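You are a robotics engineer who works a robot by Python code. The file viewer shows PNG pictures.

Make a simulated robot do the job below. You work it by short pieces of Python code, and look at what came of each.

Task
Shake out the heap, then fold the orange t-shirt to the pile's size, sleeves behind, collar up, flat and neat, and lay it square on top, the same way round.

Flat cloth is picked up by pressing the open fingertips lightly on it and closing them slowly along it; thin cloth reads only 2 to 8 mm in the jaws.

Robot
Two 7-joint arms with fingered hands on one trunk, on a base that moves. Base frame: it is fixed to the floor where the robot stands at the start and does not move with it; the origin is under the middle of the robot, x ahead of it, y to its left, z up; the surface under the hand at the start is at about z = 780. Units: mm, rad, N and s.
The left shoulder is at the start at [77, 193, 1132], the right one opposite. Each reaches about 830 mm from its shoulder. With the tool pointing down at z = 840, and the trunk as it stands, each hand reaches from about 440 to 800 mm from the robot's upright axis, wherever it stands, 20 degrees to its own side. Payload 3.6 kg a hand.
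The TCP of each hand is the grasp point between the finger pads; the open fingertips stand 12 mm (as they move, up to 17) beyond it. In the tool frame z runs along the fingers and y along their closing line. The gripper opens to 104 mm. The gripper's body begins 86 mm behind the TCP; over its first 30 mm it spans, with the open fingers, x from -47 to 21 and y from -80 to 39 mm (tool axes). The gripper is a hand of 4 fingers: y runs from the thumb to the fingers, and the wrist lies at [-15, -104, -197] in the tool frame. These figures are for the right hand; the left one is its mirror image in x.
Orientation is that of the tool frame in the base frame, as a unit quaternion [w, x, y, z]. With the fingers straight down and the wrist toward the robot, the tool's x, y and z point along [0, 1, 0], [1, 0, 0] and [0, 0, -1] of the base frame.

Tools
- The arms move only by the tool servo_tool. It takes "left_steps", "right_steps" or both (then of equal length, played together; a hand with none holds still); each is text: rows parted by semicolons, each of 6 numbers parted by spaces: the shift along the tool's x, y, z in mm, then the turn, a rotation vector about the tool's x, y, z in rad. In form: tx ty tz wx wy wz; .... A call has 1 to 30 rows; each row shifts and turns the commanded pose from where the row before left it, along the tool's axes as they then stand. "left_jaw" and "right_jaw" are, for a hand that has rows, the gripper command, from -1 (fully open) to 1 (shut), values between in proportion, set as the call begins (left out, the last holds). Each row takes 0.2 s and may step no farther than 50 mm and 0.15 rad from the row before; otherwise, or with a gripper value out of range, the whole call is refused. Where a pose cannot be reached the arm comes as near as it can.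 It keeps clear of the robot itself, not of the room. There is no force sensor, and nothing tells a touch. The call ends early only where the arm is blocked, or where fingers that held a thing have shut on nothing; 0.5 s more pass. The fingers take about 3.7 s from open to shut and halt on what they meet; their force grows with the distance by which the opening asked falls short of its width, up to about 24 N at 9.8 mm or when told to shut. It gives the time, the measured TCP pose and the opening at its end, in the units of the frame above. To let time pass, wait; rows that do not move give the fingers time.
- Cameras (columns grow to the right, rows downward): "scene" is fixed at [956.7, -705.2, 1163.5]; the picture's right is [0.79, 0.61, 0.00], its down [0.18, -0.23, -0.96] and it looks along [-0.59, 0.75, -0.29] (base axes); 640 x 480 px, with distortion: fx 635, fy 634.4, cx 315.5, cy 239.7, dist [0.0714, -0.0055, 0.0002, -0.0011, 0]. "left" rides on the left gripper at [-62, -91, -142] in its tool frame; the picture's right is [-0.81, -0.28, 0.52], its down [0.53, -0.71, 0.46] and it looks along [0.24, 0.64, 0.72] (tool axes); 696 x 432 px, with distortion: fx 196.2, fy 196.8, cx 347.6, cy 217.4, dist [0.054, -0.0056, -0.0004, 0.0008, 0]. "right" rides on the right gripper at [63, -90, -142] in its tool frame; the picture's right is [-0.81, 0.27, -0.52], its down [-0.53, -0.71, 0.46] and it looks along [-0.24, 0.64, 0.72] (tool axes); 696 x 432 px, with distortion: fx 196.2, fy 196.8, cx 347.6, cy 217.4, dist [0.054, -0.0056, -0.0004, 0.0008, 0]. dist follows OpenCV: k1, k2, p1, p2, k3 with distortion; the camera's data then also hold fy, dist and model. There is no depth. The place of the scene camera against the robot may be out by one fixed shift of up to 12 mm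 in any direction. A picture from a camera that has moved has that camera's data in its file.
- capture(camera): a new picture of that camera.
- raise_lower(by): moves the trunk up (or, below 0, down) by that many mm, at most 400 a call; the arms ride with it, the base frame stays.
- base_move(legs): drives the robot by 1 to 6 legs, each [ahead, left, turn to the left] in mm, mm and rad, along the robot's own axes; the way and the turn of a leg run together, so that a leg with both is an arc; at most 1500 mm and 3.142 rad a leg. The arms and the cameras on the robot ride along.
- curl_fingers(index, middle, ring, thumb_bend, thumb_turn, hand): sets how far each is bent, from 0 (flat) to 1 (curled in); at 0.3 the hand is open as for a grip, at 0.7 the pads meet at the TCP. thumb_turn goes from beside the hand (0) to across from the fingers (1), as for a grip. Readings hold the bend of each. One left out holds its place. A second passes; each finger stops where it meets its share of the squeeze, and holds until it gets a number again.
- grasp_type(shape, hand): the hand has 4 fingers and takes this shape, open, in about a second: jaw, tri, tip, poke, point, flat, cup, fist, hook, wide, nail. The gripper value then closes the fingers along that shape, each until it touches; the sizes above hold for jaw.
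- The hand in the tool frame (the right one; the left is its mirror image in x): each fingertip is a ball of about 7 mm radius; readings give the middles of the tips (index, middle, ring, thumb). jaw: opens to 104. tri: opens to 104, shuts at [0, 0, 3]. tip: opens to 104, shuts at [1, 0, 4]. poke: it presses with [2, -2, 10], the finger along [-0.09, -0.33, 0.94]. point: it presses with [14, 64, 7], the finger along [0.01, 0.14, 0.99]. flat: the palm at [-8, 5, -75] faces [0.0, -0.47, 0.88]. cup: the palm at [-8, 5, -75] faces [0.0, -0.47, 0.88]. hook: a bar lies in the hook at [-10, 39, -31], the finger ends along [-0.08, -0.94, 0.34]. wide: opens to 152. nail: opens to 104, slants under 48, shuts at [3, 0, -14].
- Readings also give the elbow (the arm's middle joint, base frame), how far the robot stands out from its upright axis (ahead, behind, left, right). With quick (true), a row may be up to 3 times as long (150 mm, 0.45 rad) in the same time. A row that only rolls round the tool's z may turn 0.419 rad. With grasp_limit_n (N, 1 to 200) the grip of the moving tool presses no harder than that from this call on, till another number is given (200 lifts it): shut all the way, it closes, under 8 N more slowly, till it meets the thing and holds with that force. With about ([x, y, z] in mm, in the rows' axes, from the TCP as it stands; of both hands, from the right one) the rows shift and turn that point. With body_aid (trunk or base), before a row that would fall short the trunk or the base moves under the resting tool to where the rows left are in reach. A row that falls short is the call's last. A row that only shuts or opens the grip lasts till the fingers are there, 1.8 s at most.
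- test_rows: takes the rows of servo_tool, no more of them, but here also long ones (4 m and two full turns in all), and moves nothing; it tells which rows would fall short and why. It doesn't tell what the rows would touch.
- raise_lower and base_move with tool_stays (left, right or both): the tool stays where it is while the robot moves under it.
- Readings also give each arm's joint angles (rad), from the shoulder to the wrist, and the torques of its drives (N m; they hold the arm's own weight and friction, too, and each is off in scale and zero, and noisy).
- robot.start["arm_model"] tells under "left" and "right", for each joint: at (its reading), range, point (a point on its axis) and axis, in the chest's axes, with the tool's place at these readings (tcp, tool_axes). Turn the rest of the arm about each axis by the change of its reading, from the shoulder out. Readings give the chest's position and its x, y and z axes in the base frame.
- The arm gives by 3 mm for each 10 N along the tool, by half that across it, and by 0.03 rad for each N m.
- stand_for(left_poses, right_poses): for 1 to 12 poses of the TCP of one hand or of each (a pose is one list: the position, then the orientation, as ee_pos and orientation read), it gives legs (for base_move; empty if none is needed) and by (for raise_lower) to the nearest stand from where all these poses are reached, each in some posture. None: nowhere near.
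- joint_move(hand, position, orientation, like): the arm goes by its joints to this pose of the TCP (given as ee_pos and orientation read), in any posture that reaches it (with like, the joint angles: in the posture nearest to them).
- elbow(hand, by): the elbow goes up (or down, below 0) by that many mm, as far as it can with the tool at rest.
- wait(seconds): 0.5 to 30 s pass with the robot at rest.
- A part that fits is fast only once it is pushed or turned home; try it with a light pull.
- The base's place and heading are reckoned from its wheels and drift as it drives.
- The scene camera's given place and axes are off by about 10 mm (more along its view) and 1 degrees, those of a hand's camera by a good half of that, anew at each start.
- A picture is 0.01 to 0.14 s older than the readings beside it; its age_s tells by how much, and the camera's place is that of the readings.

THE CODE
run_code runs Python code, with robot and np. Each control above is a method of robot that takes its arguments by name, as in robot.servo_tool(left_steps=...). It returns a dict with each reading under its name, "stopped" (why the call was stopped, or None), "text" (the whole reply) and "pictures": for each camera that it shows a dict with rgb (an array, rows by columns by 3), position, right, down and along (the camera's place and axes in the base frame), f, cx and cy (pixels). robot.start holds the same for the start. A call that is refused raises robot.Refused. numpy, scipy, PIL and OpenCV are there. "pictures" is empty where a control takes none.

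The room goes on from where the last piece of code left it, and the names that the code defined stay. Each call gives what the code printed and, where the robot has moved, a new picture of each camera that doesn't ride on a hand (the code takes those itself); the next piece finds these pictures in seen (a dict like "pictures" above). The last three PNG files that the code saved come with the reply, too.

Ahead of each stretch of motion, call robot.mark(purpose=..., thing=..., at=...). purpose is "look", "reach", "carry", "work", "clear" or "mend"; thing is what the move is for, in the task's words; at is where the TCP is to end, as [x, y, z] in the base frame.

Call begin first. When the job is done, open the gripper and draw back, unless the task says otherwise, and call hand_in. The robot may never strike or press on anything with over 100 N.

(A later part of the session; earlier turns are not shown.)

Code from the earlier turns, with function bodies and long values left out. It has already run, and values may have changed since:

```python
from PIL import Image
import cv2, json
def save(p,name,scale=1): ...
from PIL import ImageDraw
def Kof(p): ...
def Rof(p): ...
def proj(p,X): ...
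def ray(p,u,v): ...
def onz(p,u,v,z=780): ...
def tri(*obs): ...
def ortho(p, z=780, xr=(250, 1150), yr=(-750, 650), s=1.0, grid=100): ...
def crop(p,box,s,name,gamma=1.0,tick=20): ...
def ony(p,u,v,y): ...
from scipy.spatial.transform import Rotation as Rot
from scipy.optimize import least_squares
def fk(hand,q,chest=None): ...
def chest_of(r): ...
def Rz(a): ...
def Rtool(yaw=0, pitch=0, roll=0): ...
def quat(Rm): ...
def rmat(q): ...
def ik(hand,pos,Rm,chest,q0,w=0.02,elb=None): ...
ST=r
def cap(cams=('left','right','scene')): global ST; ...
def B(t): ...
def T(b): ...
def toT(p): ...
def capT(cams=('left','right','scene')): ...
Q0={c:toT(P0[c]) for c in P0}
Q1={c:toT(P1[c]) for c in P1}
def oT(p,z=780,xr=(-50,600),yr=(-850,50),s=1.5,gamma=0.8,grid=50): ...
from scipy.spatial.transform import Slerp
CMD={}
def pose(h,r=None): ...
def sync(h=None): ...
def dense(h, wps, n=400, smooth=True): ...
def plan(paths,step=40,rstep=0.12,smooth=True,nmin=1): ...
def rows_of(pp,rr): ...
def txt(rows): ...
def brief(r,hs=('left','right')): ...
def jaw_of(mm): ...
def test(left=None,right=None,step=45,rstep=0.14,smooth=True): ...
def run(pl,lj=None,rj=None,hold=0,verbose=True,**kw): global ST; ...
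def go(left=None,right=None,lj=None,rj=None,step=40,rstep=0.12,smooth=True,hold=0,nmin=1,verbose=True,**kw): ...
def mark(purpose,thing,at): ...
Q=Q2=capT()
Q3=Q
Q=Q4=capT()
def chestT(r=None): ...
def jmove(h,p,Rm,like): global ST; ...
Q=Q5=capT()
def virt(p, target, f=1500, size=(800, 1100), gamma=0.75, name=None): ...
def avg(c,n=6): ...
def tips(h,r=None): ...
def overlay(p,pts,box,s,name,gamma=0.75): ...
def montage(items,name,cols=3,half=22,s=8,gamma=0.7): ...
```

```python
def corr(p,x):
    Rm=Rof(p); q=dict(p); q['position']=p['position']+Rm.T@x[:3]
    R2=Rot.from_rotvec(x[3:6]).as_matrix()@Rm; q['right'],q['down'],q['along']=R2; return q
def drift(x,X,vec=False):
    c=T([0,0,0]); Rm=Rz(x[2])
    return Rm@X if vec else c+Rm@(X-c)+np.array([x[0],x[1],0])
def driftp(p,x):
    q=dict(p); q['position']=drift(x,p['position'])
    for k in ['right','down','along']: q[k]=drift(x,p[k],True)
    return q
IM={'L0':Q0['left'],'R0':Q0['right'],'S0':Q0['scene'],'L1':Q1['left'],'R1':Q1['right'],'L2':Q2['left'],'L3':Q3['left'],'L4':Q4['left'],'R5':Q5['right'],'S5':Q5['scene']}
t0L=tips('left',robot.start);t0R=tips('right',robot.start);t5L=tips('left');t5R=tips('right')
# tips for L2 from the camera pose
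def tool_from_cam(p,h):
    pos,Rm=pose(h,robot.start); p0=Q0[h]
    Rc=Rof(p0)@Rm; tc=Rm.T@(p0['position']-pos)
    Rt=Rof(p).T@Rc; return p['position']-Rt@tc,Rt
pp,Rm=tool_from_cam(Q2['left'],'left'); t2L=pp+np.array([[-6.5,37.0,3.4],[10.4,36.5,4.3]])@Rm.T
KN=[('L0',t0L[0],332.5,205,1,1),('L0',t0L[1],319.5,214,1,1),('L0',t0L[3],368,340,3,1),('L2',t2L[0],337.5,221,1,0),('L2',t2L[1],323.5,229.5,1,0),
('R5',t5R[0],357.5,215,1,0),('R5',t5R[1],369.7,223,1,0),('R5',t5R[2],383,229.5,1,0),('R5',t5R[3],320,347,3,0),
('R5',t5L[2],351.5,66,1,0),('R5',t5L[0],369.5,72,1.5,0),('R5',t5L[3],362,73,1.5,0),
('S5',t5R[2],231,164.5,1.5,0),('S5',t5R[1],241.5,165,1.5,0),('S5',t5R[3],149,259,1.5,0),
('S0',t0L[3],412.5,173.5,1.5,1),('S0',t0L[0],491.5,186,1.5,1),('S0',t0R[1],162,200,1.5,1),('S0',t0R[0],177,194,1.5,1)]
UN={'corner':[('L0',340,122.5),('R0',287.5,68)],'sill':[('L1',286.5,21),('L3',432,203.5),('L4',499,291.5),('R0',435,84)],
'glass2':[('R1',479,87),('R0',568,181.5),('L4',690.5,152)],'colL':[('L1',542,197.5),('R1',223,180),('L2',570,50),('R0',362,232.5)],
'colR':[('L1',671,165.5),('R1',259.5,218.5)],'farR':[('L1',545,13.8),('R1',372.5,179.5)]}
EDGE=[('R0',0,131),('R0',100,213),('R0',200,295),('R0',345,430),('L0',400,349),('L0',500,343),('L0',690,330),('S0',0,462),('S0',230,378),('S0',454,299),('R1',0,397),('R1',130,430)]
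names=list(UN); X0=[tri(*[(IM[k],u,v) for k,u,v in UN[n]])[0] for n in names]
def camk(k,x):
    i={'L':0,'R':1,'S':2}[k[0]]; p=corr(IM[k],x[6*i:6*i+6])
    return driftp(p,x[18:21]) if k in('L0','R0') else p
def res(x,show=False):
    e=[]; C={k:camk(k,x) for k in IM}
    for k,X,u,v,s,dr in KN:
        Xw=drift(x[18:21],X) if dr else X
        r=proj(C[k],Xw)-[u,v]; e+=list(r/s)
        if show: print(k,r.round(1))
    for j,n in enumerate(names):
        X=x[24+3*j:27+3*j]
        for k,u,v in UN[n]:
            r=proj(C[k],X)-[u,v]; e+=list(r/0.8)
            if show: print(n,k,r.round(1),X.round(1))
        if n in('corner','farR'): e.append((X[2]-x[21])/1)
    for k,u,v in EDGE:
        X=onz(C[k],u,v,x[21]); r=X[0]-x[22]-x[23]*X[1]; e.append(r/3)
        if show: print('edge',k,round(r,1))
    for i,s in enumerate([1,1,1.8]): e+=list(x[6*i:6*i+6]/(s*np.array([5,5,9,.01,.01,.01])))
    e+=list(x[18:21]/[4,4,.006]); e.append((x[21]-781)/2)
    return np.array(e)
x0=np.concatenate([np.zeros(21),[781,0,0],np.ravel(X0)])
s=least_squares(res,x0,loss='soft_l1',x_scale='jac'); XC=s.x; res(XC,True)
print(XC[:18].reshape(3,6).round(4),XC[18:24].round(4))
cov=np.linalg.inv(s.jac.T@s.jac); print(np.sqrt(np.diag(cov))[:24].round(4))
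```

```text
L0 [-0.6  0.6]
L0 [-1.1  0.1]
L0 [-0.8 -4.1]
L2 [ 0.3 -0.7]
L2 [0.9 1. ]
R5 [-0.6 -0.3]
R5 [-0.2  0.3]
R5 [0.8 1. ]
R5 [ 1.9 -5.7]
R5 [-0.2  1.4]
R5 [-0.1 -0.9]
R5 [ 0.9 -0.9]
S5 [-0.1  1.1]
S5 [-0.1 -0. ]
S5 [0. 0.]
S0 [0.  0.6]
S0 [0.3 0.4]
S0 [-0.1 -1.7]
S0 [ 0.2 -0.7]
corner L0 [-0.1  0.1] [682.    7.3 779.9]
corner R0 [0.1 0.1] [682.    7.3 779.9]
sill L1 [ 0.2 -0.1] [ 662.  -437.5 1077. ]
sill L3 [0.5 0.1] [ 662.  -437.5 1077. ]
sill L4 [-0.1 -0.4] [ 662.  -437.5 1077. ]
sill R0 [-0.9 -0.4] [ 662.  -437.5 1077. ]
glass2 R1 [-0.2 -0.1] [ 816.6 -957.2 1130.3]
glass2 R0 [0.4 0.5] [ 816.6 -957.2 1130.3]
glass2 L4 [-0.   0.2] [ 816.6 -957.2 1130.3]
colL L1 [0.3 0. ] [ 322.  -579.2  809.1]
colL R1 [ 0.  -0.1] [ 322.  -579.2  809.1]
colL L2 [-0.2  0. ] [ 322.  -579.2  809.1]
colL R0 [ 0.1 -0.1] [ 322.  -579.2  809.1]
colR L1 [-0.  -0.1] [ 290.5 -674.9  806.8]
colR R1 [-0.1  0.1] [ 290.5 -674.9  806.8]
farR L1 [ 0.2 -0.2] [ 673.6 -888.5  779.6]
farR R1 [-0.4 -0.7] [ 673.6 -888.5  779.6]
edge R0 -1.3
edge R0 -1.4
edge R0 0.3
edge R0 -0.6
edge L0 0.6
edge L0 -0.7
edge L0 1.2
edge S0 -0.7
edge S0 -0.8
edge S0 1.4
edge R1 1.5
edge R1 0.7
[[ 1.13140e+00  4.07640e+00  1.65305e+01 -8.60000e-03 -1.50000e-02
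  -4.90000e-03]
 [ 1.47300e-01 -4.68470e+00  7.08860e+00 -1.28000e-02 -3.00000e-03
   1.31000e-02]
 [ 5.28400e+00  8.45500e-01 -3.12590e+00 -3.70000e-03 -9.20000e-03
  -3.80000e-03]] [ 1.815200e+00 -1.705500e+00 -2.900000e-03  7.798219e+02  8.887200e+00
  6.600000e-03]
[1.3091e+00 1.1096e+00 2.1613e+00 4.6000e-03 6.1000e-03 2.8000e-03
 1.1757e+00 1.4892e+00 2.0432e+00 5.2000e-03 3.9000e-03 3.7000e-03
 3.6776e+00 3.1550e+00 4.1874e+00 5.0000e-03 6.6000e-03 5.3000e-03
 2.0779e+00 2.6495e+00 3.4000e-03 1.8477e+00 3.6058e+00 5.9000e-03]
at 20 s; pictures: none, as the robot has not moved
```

```python
CI={'left':0,'right':1,'scene':2}
HIST=[]
def fix(p,c): return corr(p,XC[6*CI[c]:6*CI[c]+6])
def shot(n=3,cams=('left','right','scene')):
    Q={}; raw={}
    for c in cams:
        raw[c]=avg(c,n if c!='scene' else 1); Q[c]=fix(raw[c],c)
    HIST.append((raw,{k:v for k,v in ST.items() if k!='pictures'})); return Q
Q=shot()
J=tri((Q['scene'],371,246),(Q['right'],293,235)); print(J)
print('tip',tri((Q['scene'],455,375),(Q['right'],265,274)))
print('far end of seam',tri((Q['scene'],466,238),(Q['right'],298,233)))
J=J[0]; d=np.linalg.norm(J-Q['right']['position'])
for uv in [(285,234),(275,215),(284,181),(299,232)]:
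    print(uv,(Q['right']['position']+ray(Q['right'],*uv)*d).round())
def Raz(az,down):
    # handshake pose of the right hand: z toward azimuth az, tilted down; x up
    a=np.radians(az);b=np.radians(down)
    z=np.array([np.cos(a)*np.cos(b),np.sin(a)*np.cos(b),-np.sin(b)]); y=np.array([np.sin(a),-np.cos(a),0]); return np.array([np.cross(y,z),y,z]).T
Rh=Raz(45,20); print(Rh.round(2))
pre=J-Rh[:,2]*55
test(right=[(pre,Rh),(J+Rh[:,2]*15,Rh)])
```

```text
(array([ 237.8, -394.1, 1001. ]), [1.9, 1.9])
tip (array([ 296.1, -345.8,  889.6]), [1.0, 1.0])
far end of seam (array([ 297.2, -349.7, 1001.4]), [14.2, 14.2])
(285, 234) [ 230. -388.  995.]
(275, 215) [ 215. -365. 1010.]
(284, 181) [ 208. -349. 1058.]
(299, 232) [ 242. -397. 1007.]
[[ 0.24  0.71  0.66]
 [ 0.24 -0.71  0.66]
 [ 0.94  0.   -0.34]]
right hand would fall short: row 4, 5, 6, 7, 8, 9 (row 4: joint 4 at its end (1 is at the shoulder); short by 3.0 mm and 0.07 rad; another posture of the arm reaches the last pose; with body_aid the robot looks for a place from which the rows are in reach)
right fingertips at the last pose, as now bent (base frame): [[736.0, -310.0, 1000.0], [732.0, -314.0, 984.0], [724.0, -319.0, 969.0], [673.0, -212.0, 995.0]]
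at 20 s; pictures: scene
```

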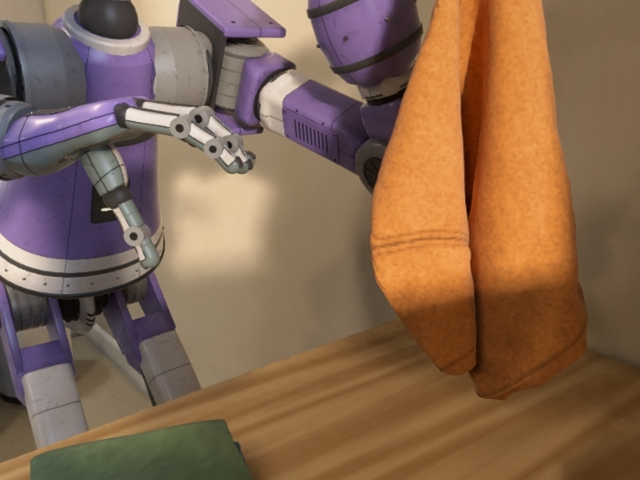

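```python
Rh=Raz(58,15)
pre=J-Rh[:,2]*45+np.array([-3,3,0])
Rmid=Slerp([0,1],Rot.from_matrix([CMD['right'][1],Rh]))(0.5).as_matrix()
w=[(np.array([205,-480,1025]),Rmid),(pre,Rh)]
r=test(right=w+[(J+Rh[:,2]*15,Rh)])
if 'every row' in r['text']:
    go(right=w,rj=70)
    Q=shot()
    save(Q['right'],'r.png',2)
    overlay(Q['scene'],list(tips('right'))+[J],(240,100,560,420),3,'s.png')
```

```text
every row is in reach
right fingertips at the last pose, as now bent (base frame): [[744.0, -299.0, 1002.0], [742.0, -302.0, 985.0], [736.0, -308.0, 970.0], [661.0, -217.0, 997.0]]
right T [ 211.6 -427.5 1012.5] err [-0.1  0.4 -0.1] 0.006 open 69.4 elbow [-119. -699.  853.] q [ 0.86  0.3  -0.53  2.36 -0.   -1.16  1.84]
t 23.5 stopped None trunk [-365.0, 171.0]
at 24 s; pictures: scene, r.png, s.png
```

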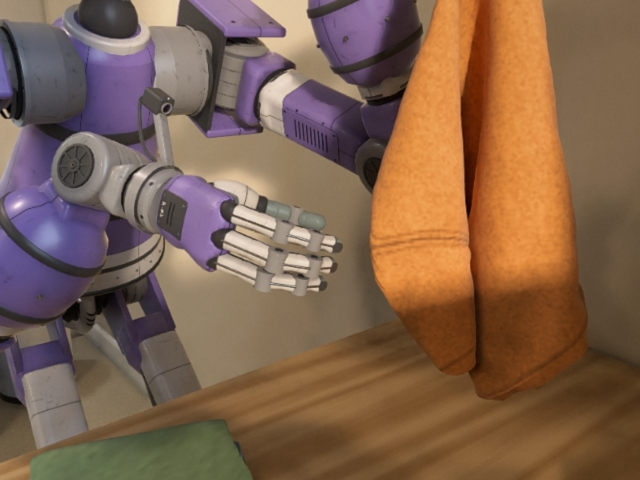

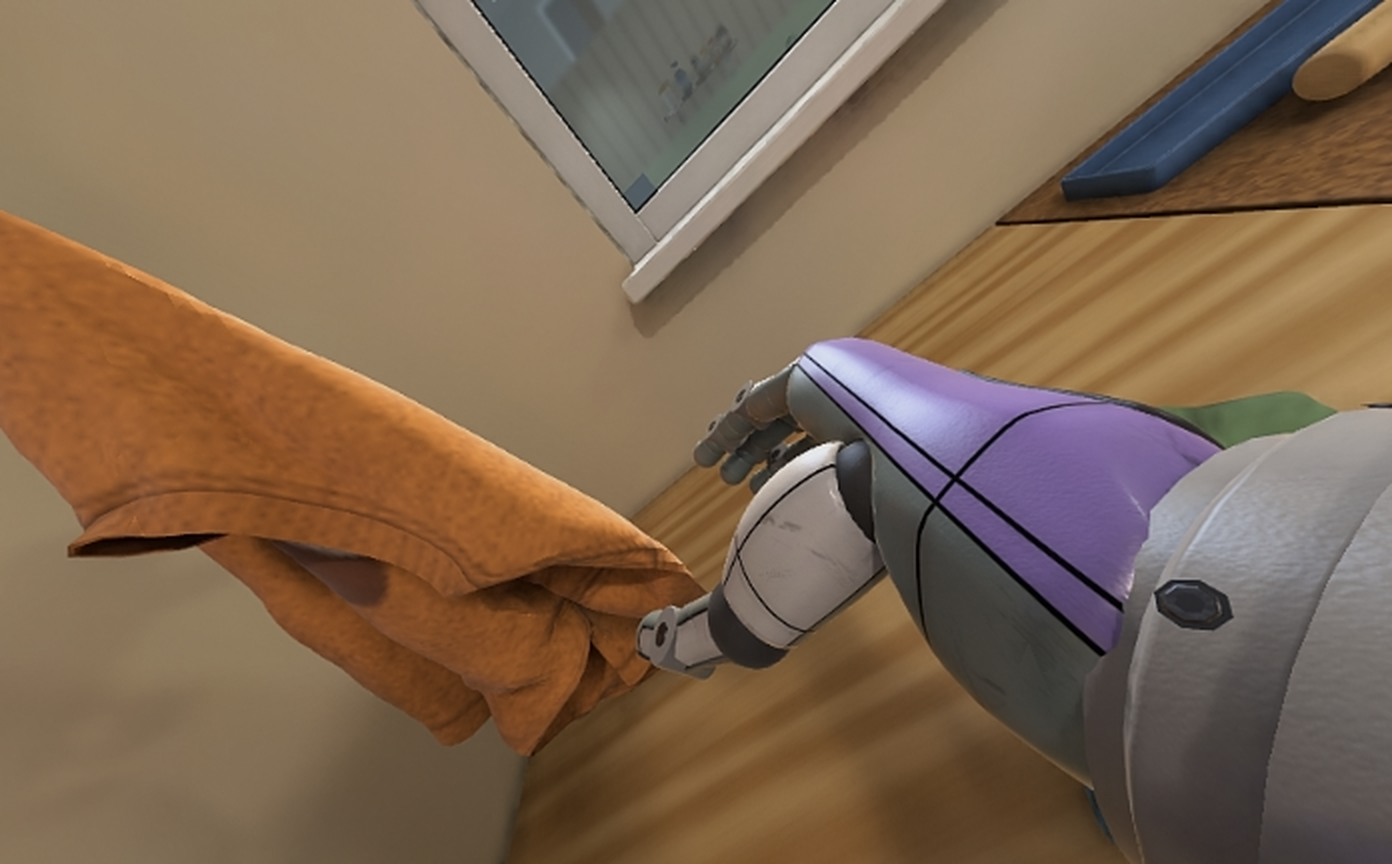

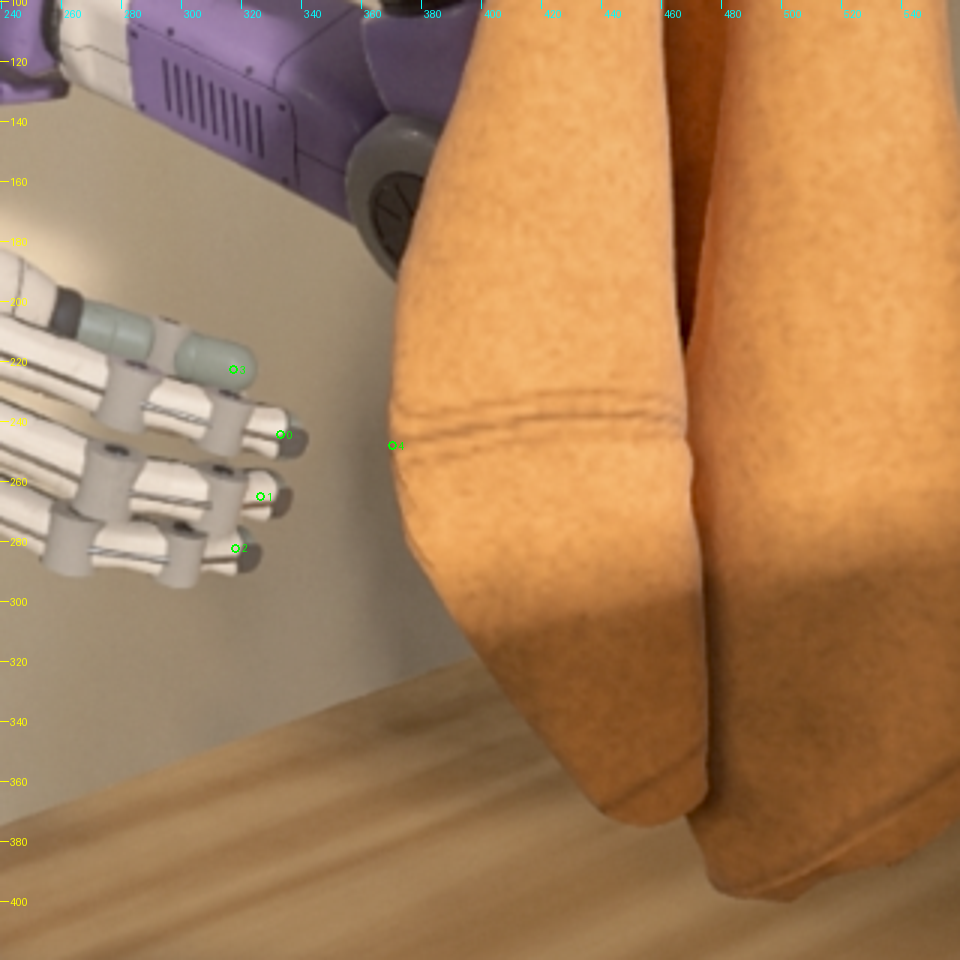

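```python
Qp=fix(Q5['right'],'right'); Q6=Q
print('neckB',tri((Qp,283,179),(Q['right'],228,297)),'neckA',tri((Qp,297,113),(Q['right'],35,274)))
print('J',tri((Qp,293,235),(Q['right'],329,276),(Q['scene'],371,246)))
overlay(Q['right'],[J,J+Rh[:,2]*15,J+Rh[:,2]*15-Rh[:,1]*35,J+Rh[:,2]*15+Rh[:,1]*35],(200,200,400,380),6,'a.png')
```

```text
neckB (array([ 221.3, -328.5, 1058.2]), [1.1, 1.1]) neckA (array([ 223.3, -269.3, 1161. ]), [0.4, 0.4])
J (array([ 236.6, -394. , 1000. ]), [1.5, 2.1, 2.7])
at 24 s; pictures: a.png
```

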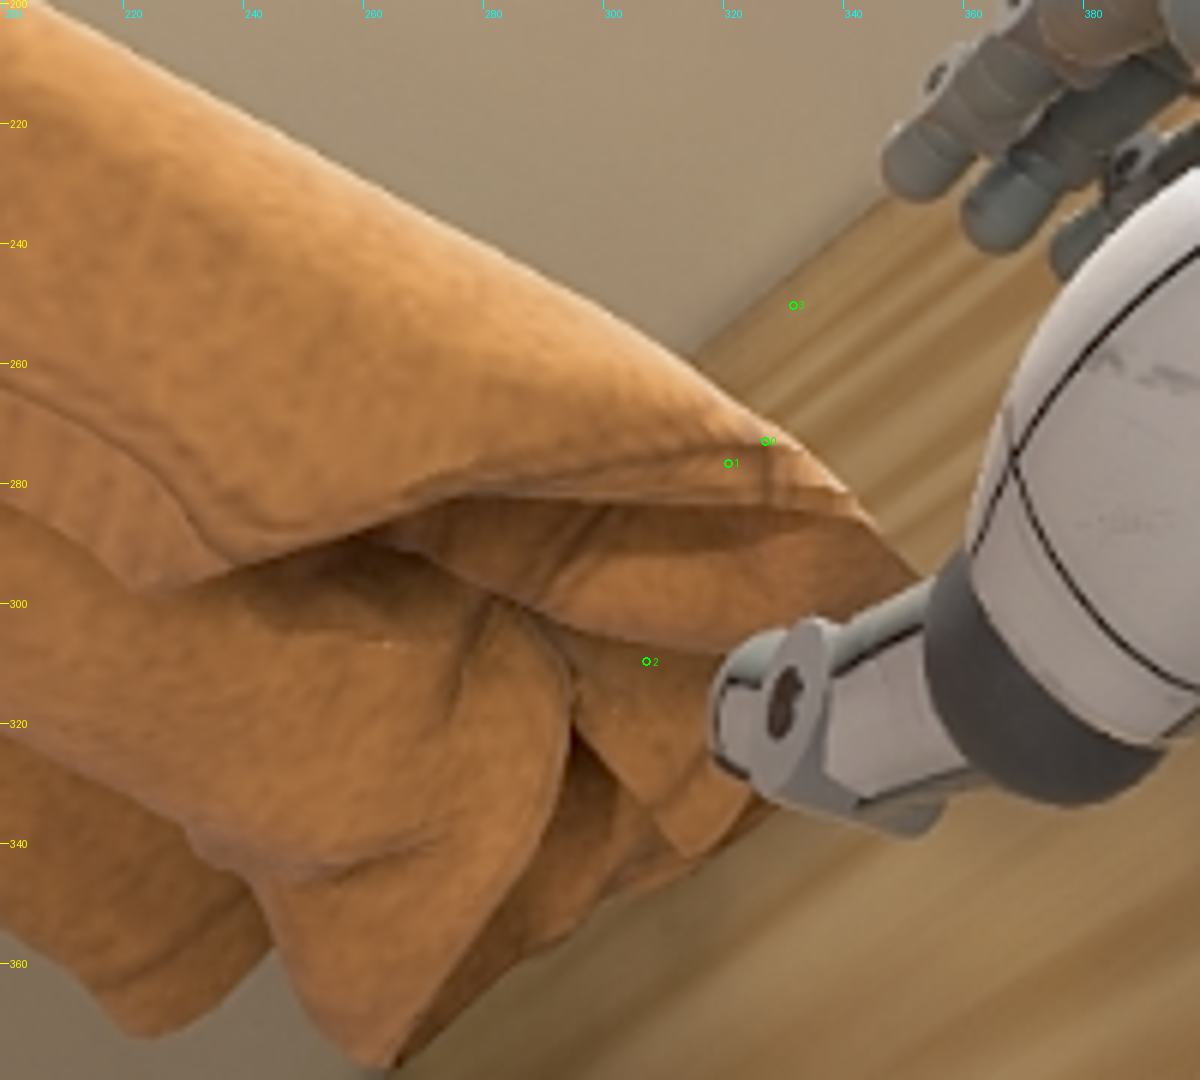

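```python
g=J+Rh[:,2]*13-Rh[:,1]*2
go(right=[(g,Rh)],rj=62,step=22)
go(right=[(g,Rh)],rj=0)
print(ST['right_fingertips'])
Q=shot()
crop(Q['right'],(200,160,420,380),5,'a.png',0.75)
```

```text
right T [ 242.3 -381.4  997.8] err [-0.5  1.   0.2] 0.004 open 60.7 elbow [ -93. -672.  859.] q [ 0.96  0.22 -0.66  2.17 -0.11 -1.1   1.92]
t 24.9 stopped None trunk [-365.0, 171.0]
right T [ 242.2 -381.9  998.1] err [-0.6  0.5  0.5] 0.004 open 0.0 elbow [ -93. -672.  859.] q [ 0.96  0.22 -0.66  2.17 -0.11 -1.1   1.92]
t 28.2 stopped None trunk [-365.0, 171.0]
[[7.4, 3.2, 3.8], [-8.0, 1.5, 5.4], [-27.9, 0.0, 1.5], [0.4, -7.8, 2.7]]
at 29 s; pictures: scene, a.png
```

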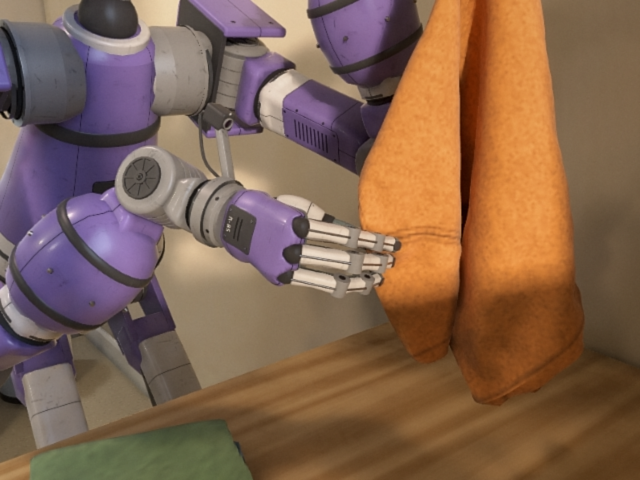

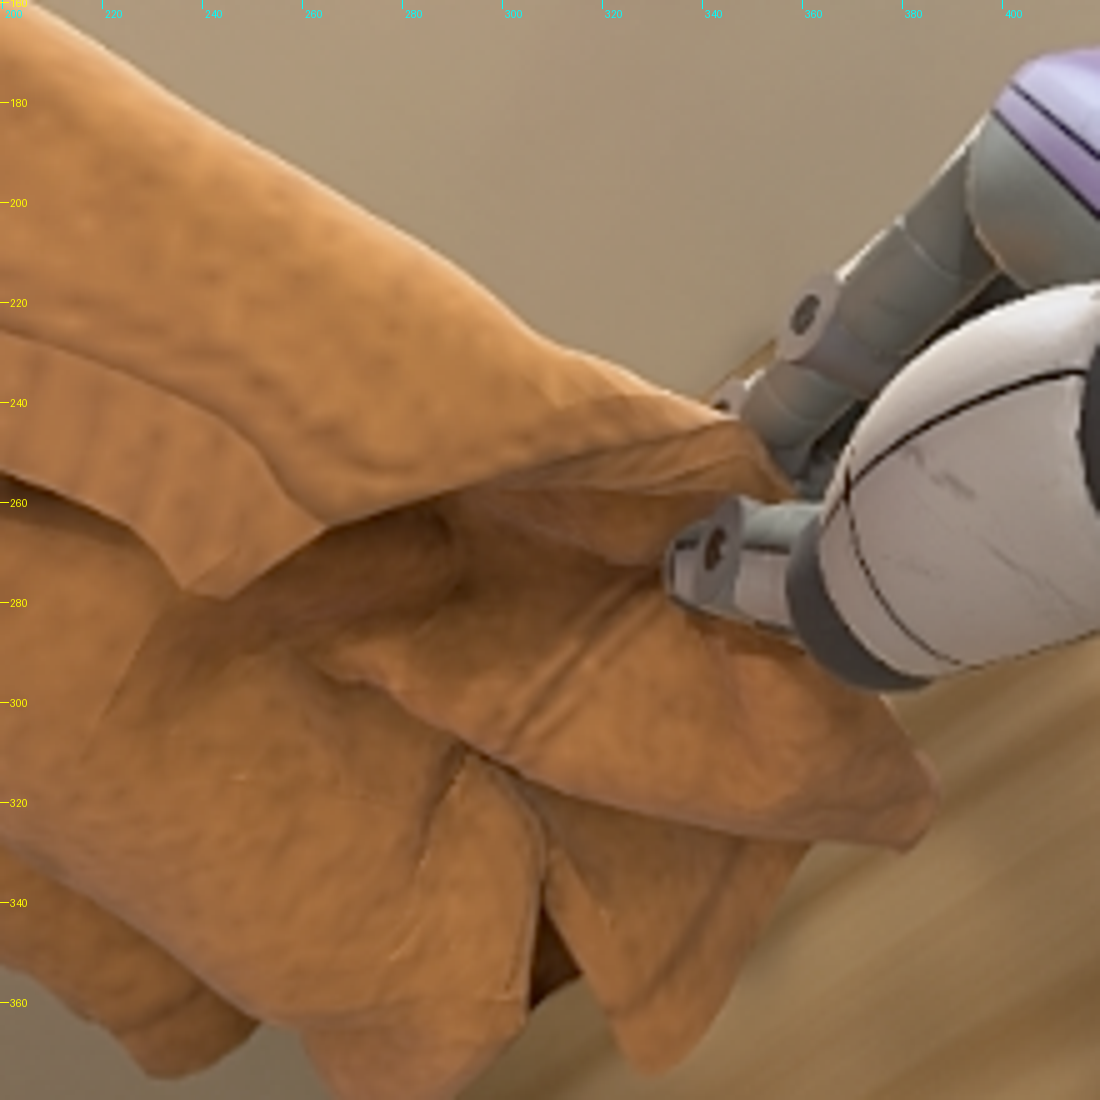

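```python
RL=Rtool(10,55);RR=Rtool(5,55)
def sl(A,Bm,t): return Slerp([0,1],Rot.from_matrix([A,Bm]))(t).as_matrix()
wl=[([300,-250,1280],sl(CMD['left'][1],RL,.5)),([330,-190,1250],RL)]
wr=[([295,-450,1120],sl(CMD['right'][1],RR,.5)),([330,-485,1250],RR)]
pl=plan({'left':wl,'right':wr}); print(np.linalg.norm(pl['left'][0]-pl['right'][0],axis=1).round())
r=test(left=wl,right=wr)
if 'every row' in r['text']:
    mark('work','orange t-shirt, spread and shake out',[330,-485,1250])
    run(pl,hold=2)
    Q=shot()
    save(Q['left'],'l.png',2);save(Q['right'],'r.png',2)
```

```text
[305. 292. 281. 271. 264. 259. 256. 256. 258. 263. 271. 282. 295.]
every row is in reach
left fingertips at the last pose, as now bent (base frame): [[837.0, -101.0, 1257.0], [832.0, -83.0, 1249.0], [831.0, -66.0, 1250.0], [829.0, -95.0, 1247.0]]
right fingertips at the last pose, as now bent (base frame): [[764.0, -375.0, 1251.0], [761.0, -391.0, 1248.0], [754.0, -408.0, 1249.0], [756.0, -380.0, 1242.0]]
left T [ 328.  -188.4 1251. ] err [-2.   1.6  1. ] 0.008 open 0.0 elbow [  31. -122. 1014.] q [ 1.59  0.4  -0.21  2.    0.04 -1.43  0.38]
right T [ 330.4 -485.3 1249.5] err [ 0.4 -0.3 -0.5] 0.003 open 0.0 elbow [  49. -739. 1098.] q [ 1.92  0.45 -0.84  1.92  0.18 -1.36  0.89]
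t 31.9 stopped None trunk [-365.0, 171.0]
at 33 s; pictures: scene, l.png, r.png
```

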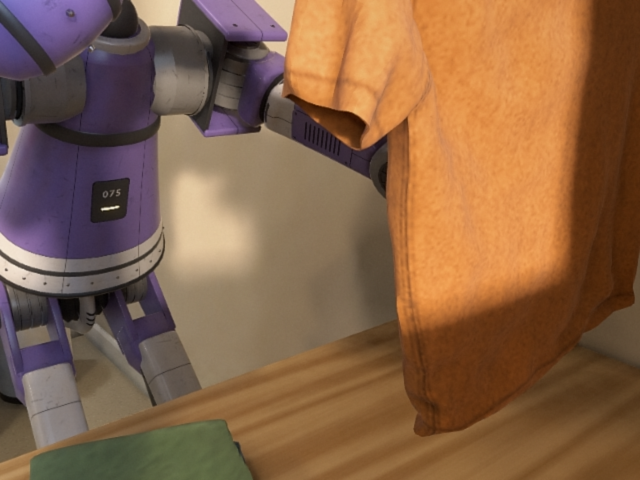

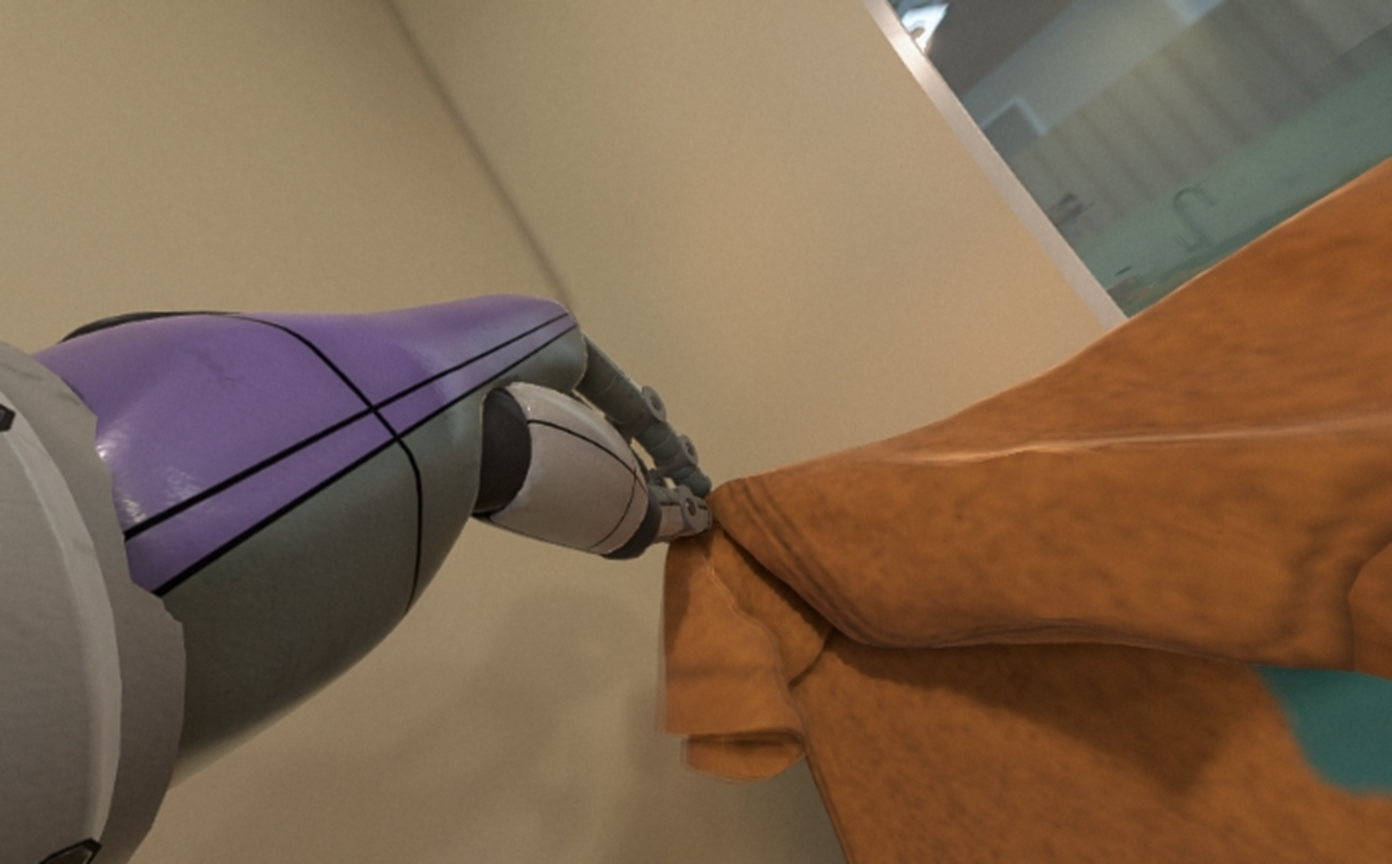

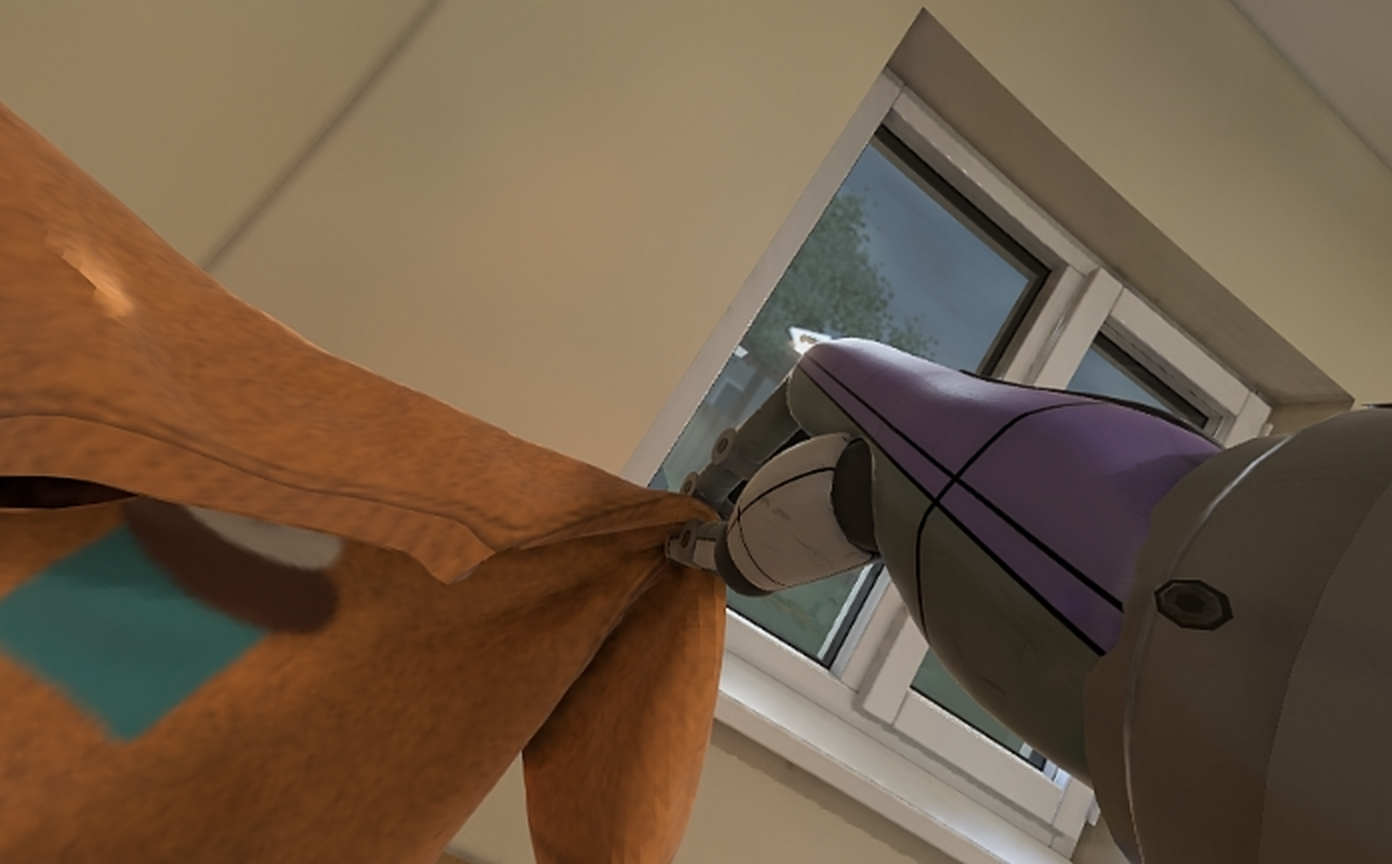

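```python
Q7=Q
VL=virt(Q['left'],[330,-280,1190],450,(1200,900),name='a.png')
VR=virt(Q['right'],[330,-380,1190],450,(1200,900),name='b.png')
def onu(p,u,v,x):
    d=ray(p,u,v); return (p['position']+d*(x-p['position'][0])/d[0]).round()
for n,uv in dict(hemR=(420,434),hemL=(634,305),armpit=(408,120),cuffb=(365,148),cufft=(285,94)).items(): print(n,onu(Q['scene'],*uv,335))
print('neck B',onu(Q['right'],224,291,295),'shoulder A',onu(Q['left'],440,322,305))
```

```text
hemR [ 335. -432.  888.]
hemL [ 335. -118.  910.]
armpit [ 335. -458. 1120.]
cuffb [ 335. -493. 1107.]
cufft [ 335. -550. 1140.]
neck B [ 295. -419. 1201.] shoulder A [ 305. -236. 1192.]
at 33 s; pictures: a.png, b.png
```

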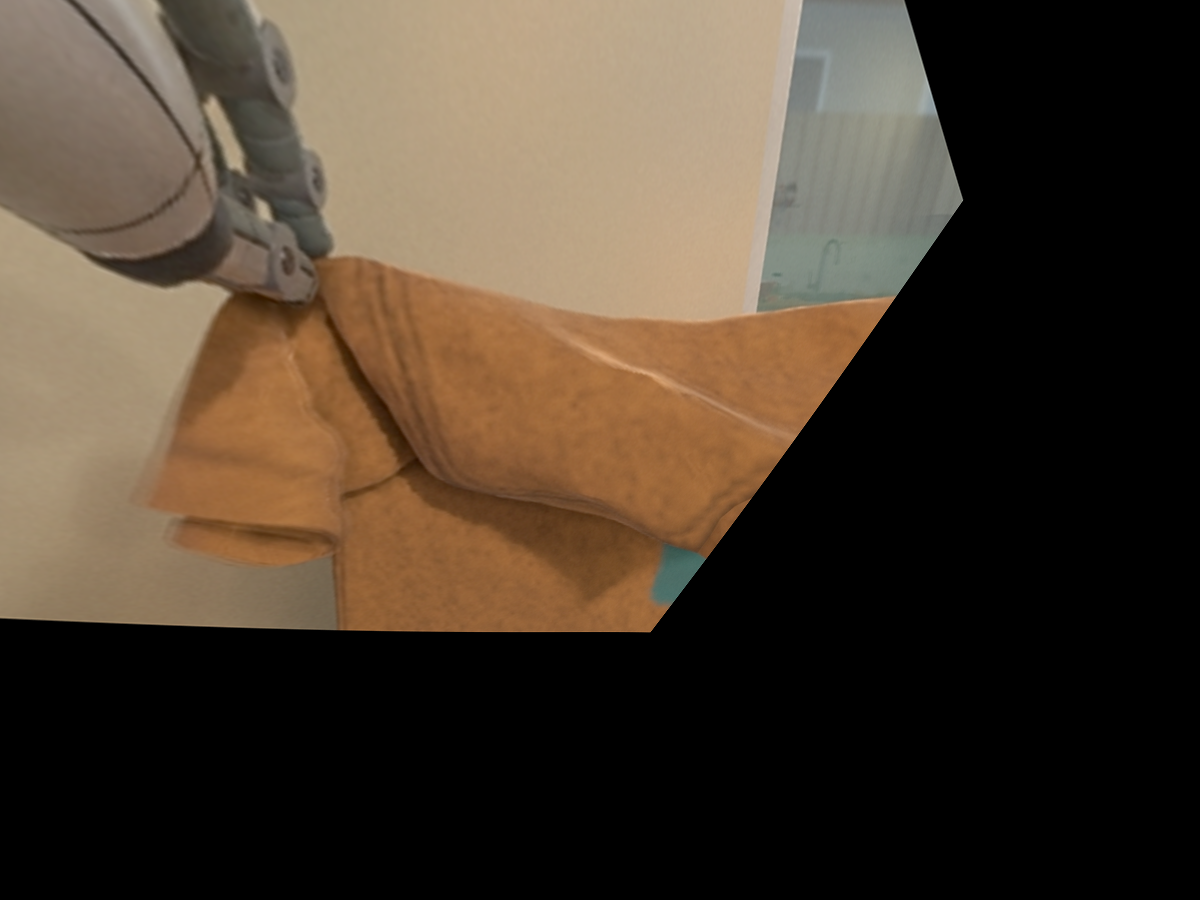

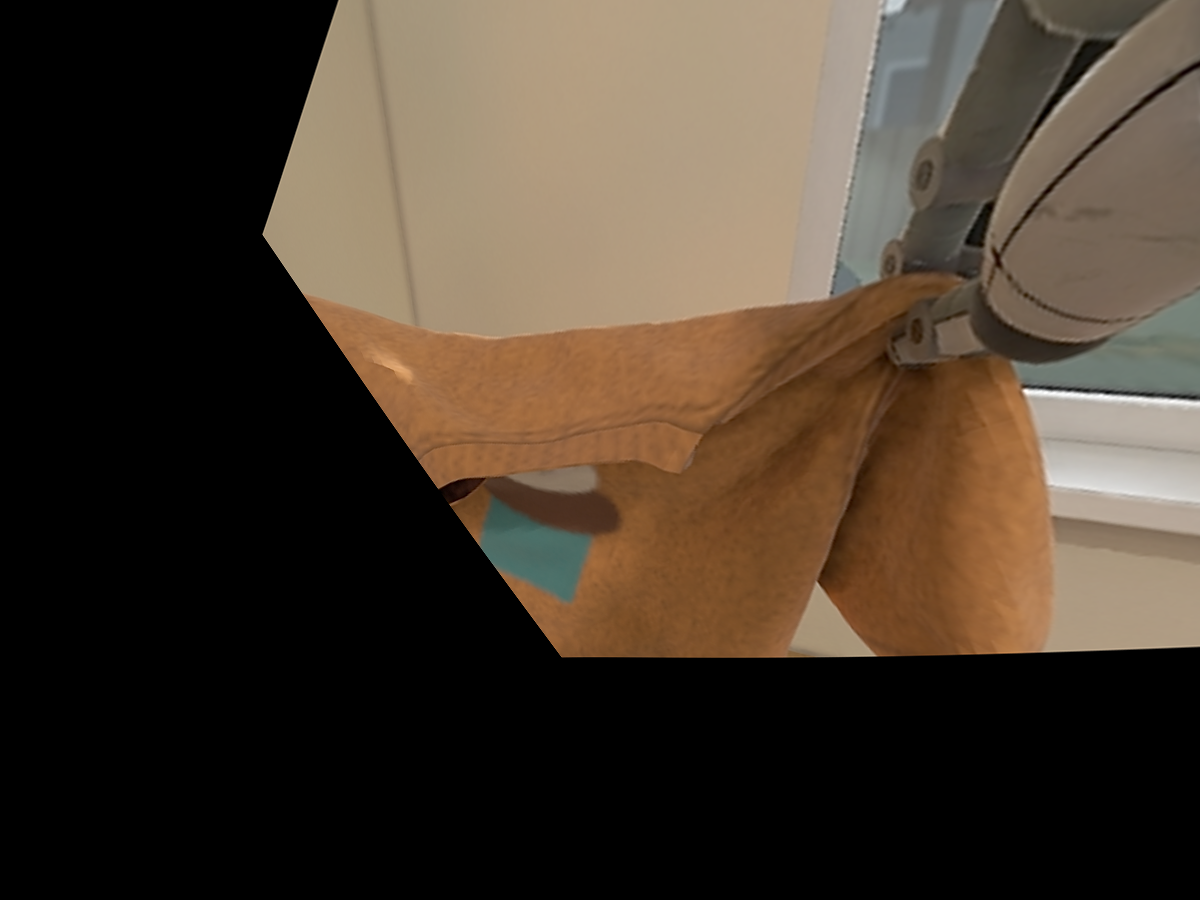

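```python
def RazL(az,down):
    a=np.radians(az);b=np.radians(down)
    z=np.array([np.cos(a)*np.cos(b),np.sin(a)*np.cos(b),-np.sin(b)]); y=np.array([-np.sin(a),np.cos(a),0]); return np.array([np.cross(y,z),y,z]).T
RhL=RazL(-50,15)
RLm=sl(CMD['left'][1],RhL,0.4)
wl=[([350,-290,1130],RLm)]; wr=[([385,-440,1320],Rtool(5,60))]
wl2=[([265,-255,1075],RhL)]
r=test(left=wl+wl2,right=wr+[(None,None)])
if 'every row' in r['text']:
    mark('mend','orange t-shirt, take the left shoulder anew',[265,-255,1075])
    go(left=wl,right=wr)
    go(left=[(None,None)],lj=30)
    go(left=wl2,lj=70,hold=3)
    Q=shot()
    save(Q['left'],'l.png',2);save(Q['right'],'r.png',1)
```

```text
every row is in reach
left fingertips at the last pose, as now bent (base frame): [[761.0, -142.0, 1082.0], [749.0, -142.0, 1065.0], [747.0, -135.0, 1050.0], [748.0, -145.0, 1077.0]]
right fingertips at the last pose, as now bent (base frame): [[828.0, -345.0, 1321.0], [826.0, -361.0, 1319.0], [818.0, -378.0, 1319.0], [821.0, -349.0, 1312.0]]
left T [ 348.1 -288.6 1131.2] err [-1.9  1.4  1.2] 0.006 open 0.0 elbow [   4. -175.  939.] q [ 1.34  0.22 -0.29  2.01 -0.07 -1.36  0.94]
right T [ 384.9 -439.4 1320.1] err [-0.1  0.6  0.1] 0.004 open 0.0 elbow [  69. -675. 1144.] q [ 2.08  0.24 -0.86  1.54  0.11 -1.19  0.86]
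t 35.4 stopped None trunk [-365.0, 171.0]
left T [ 348.2 -288.3 1131.5] err [-1.8  1.7  1.5] 0.004 open 31.4 elbow [   4. -175.  940.] q [ 1.34  0.22 -0.29  2.01 -0.07 -1.36  0.94]
t 36.6 stopped None trunk [-365.0, 171.0]
left T [ 263.3 -253.5 1075.9] err [-1.7  1.5  0.9] 0.008 open 68.2 elbow [ -91. -164.  863.] q [ 0.94  0.22  0.13  2.29  0.44 -1.33  1.37]
t 39.0 stopped None trunk [-365.0, 171.0]
at 40 s; pictures: scene, l.png, r.png
```

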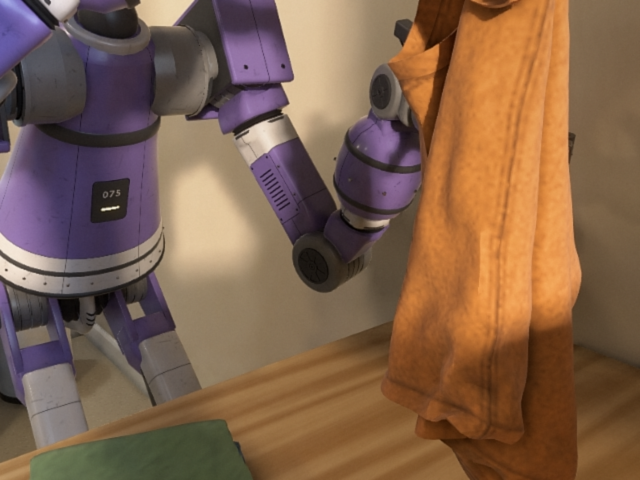

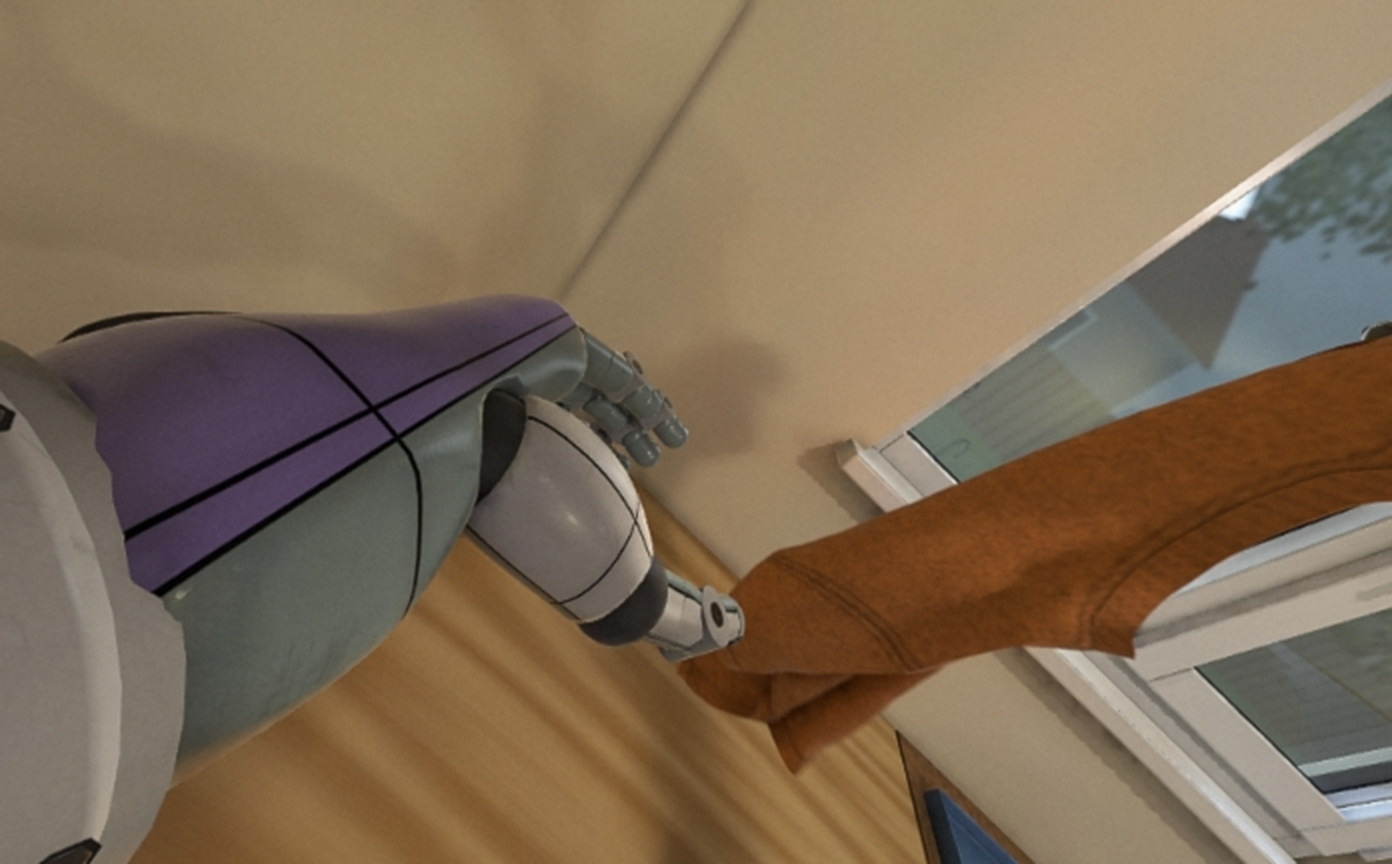

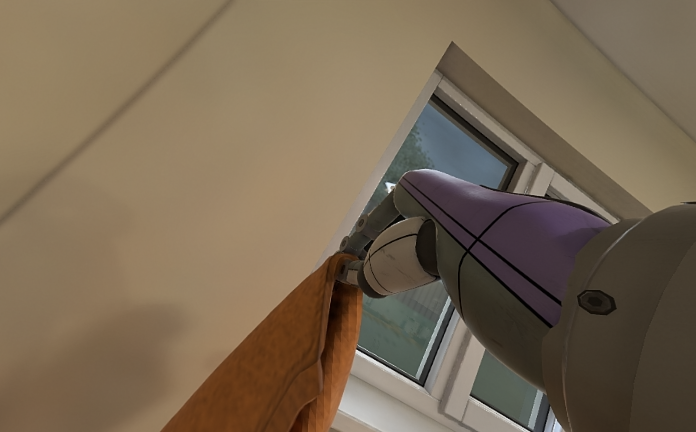

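```python
Q=Q8=shot()
VL=virt(Q['left'],[350,-400,1090],700,(800,1100),name='a.png',gamma=0.6)
crop(Q['left'],(330,230,600,400),5,'b.png',0.6)
print('neck A',tri((Q['left'],567,328),(Q['scene'],387,62)))
```

```text
neck A (array([ 326.3, -468.4, 1153.6]), [0.8, 0.8])
at 41 s; pictures: a.png, b.png
```

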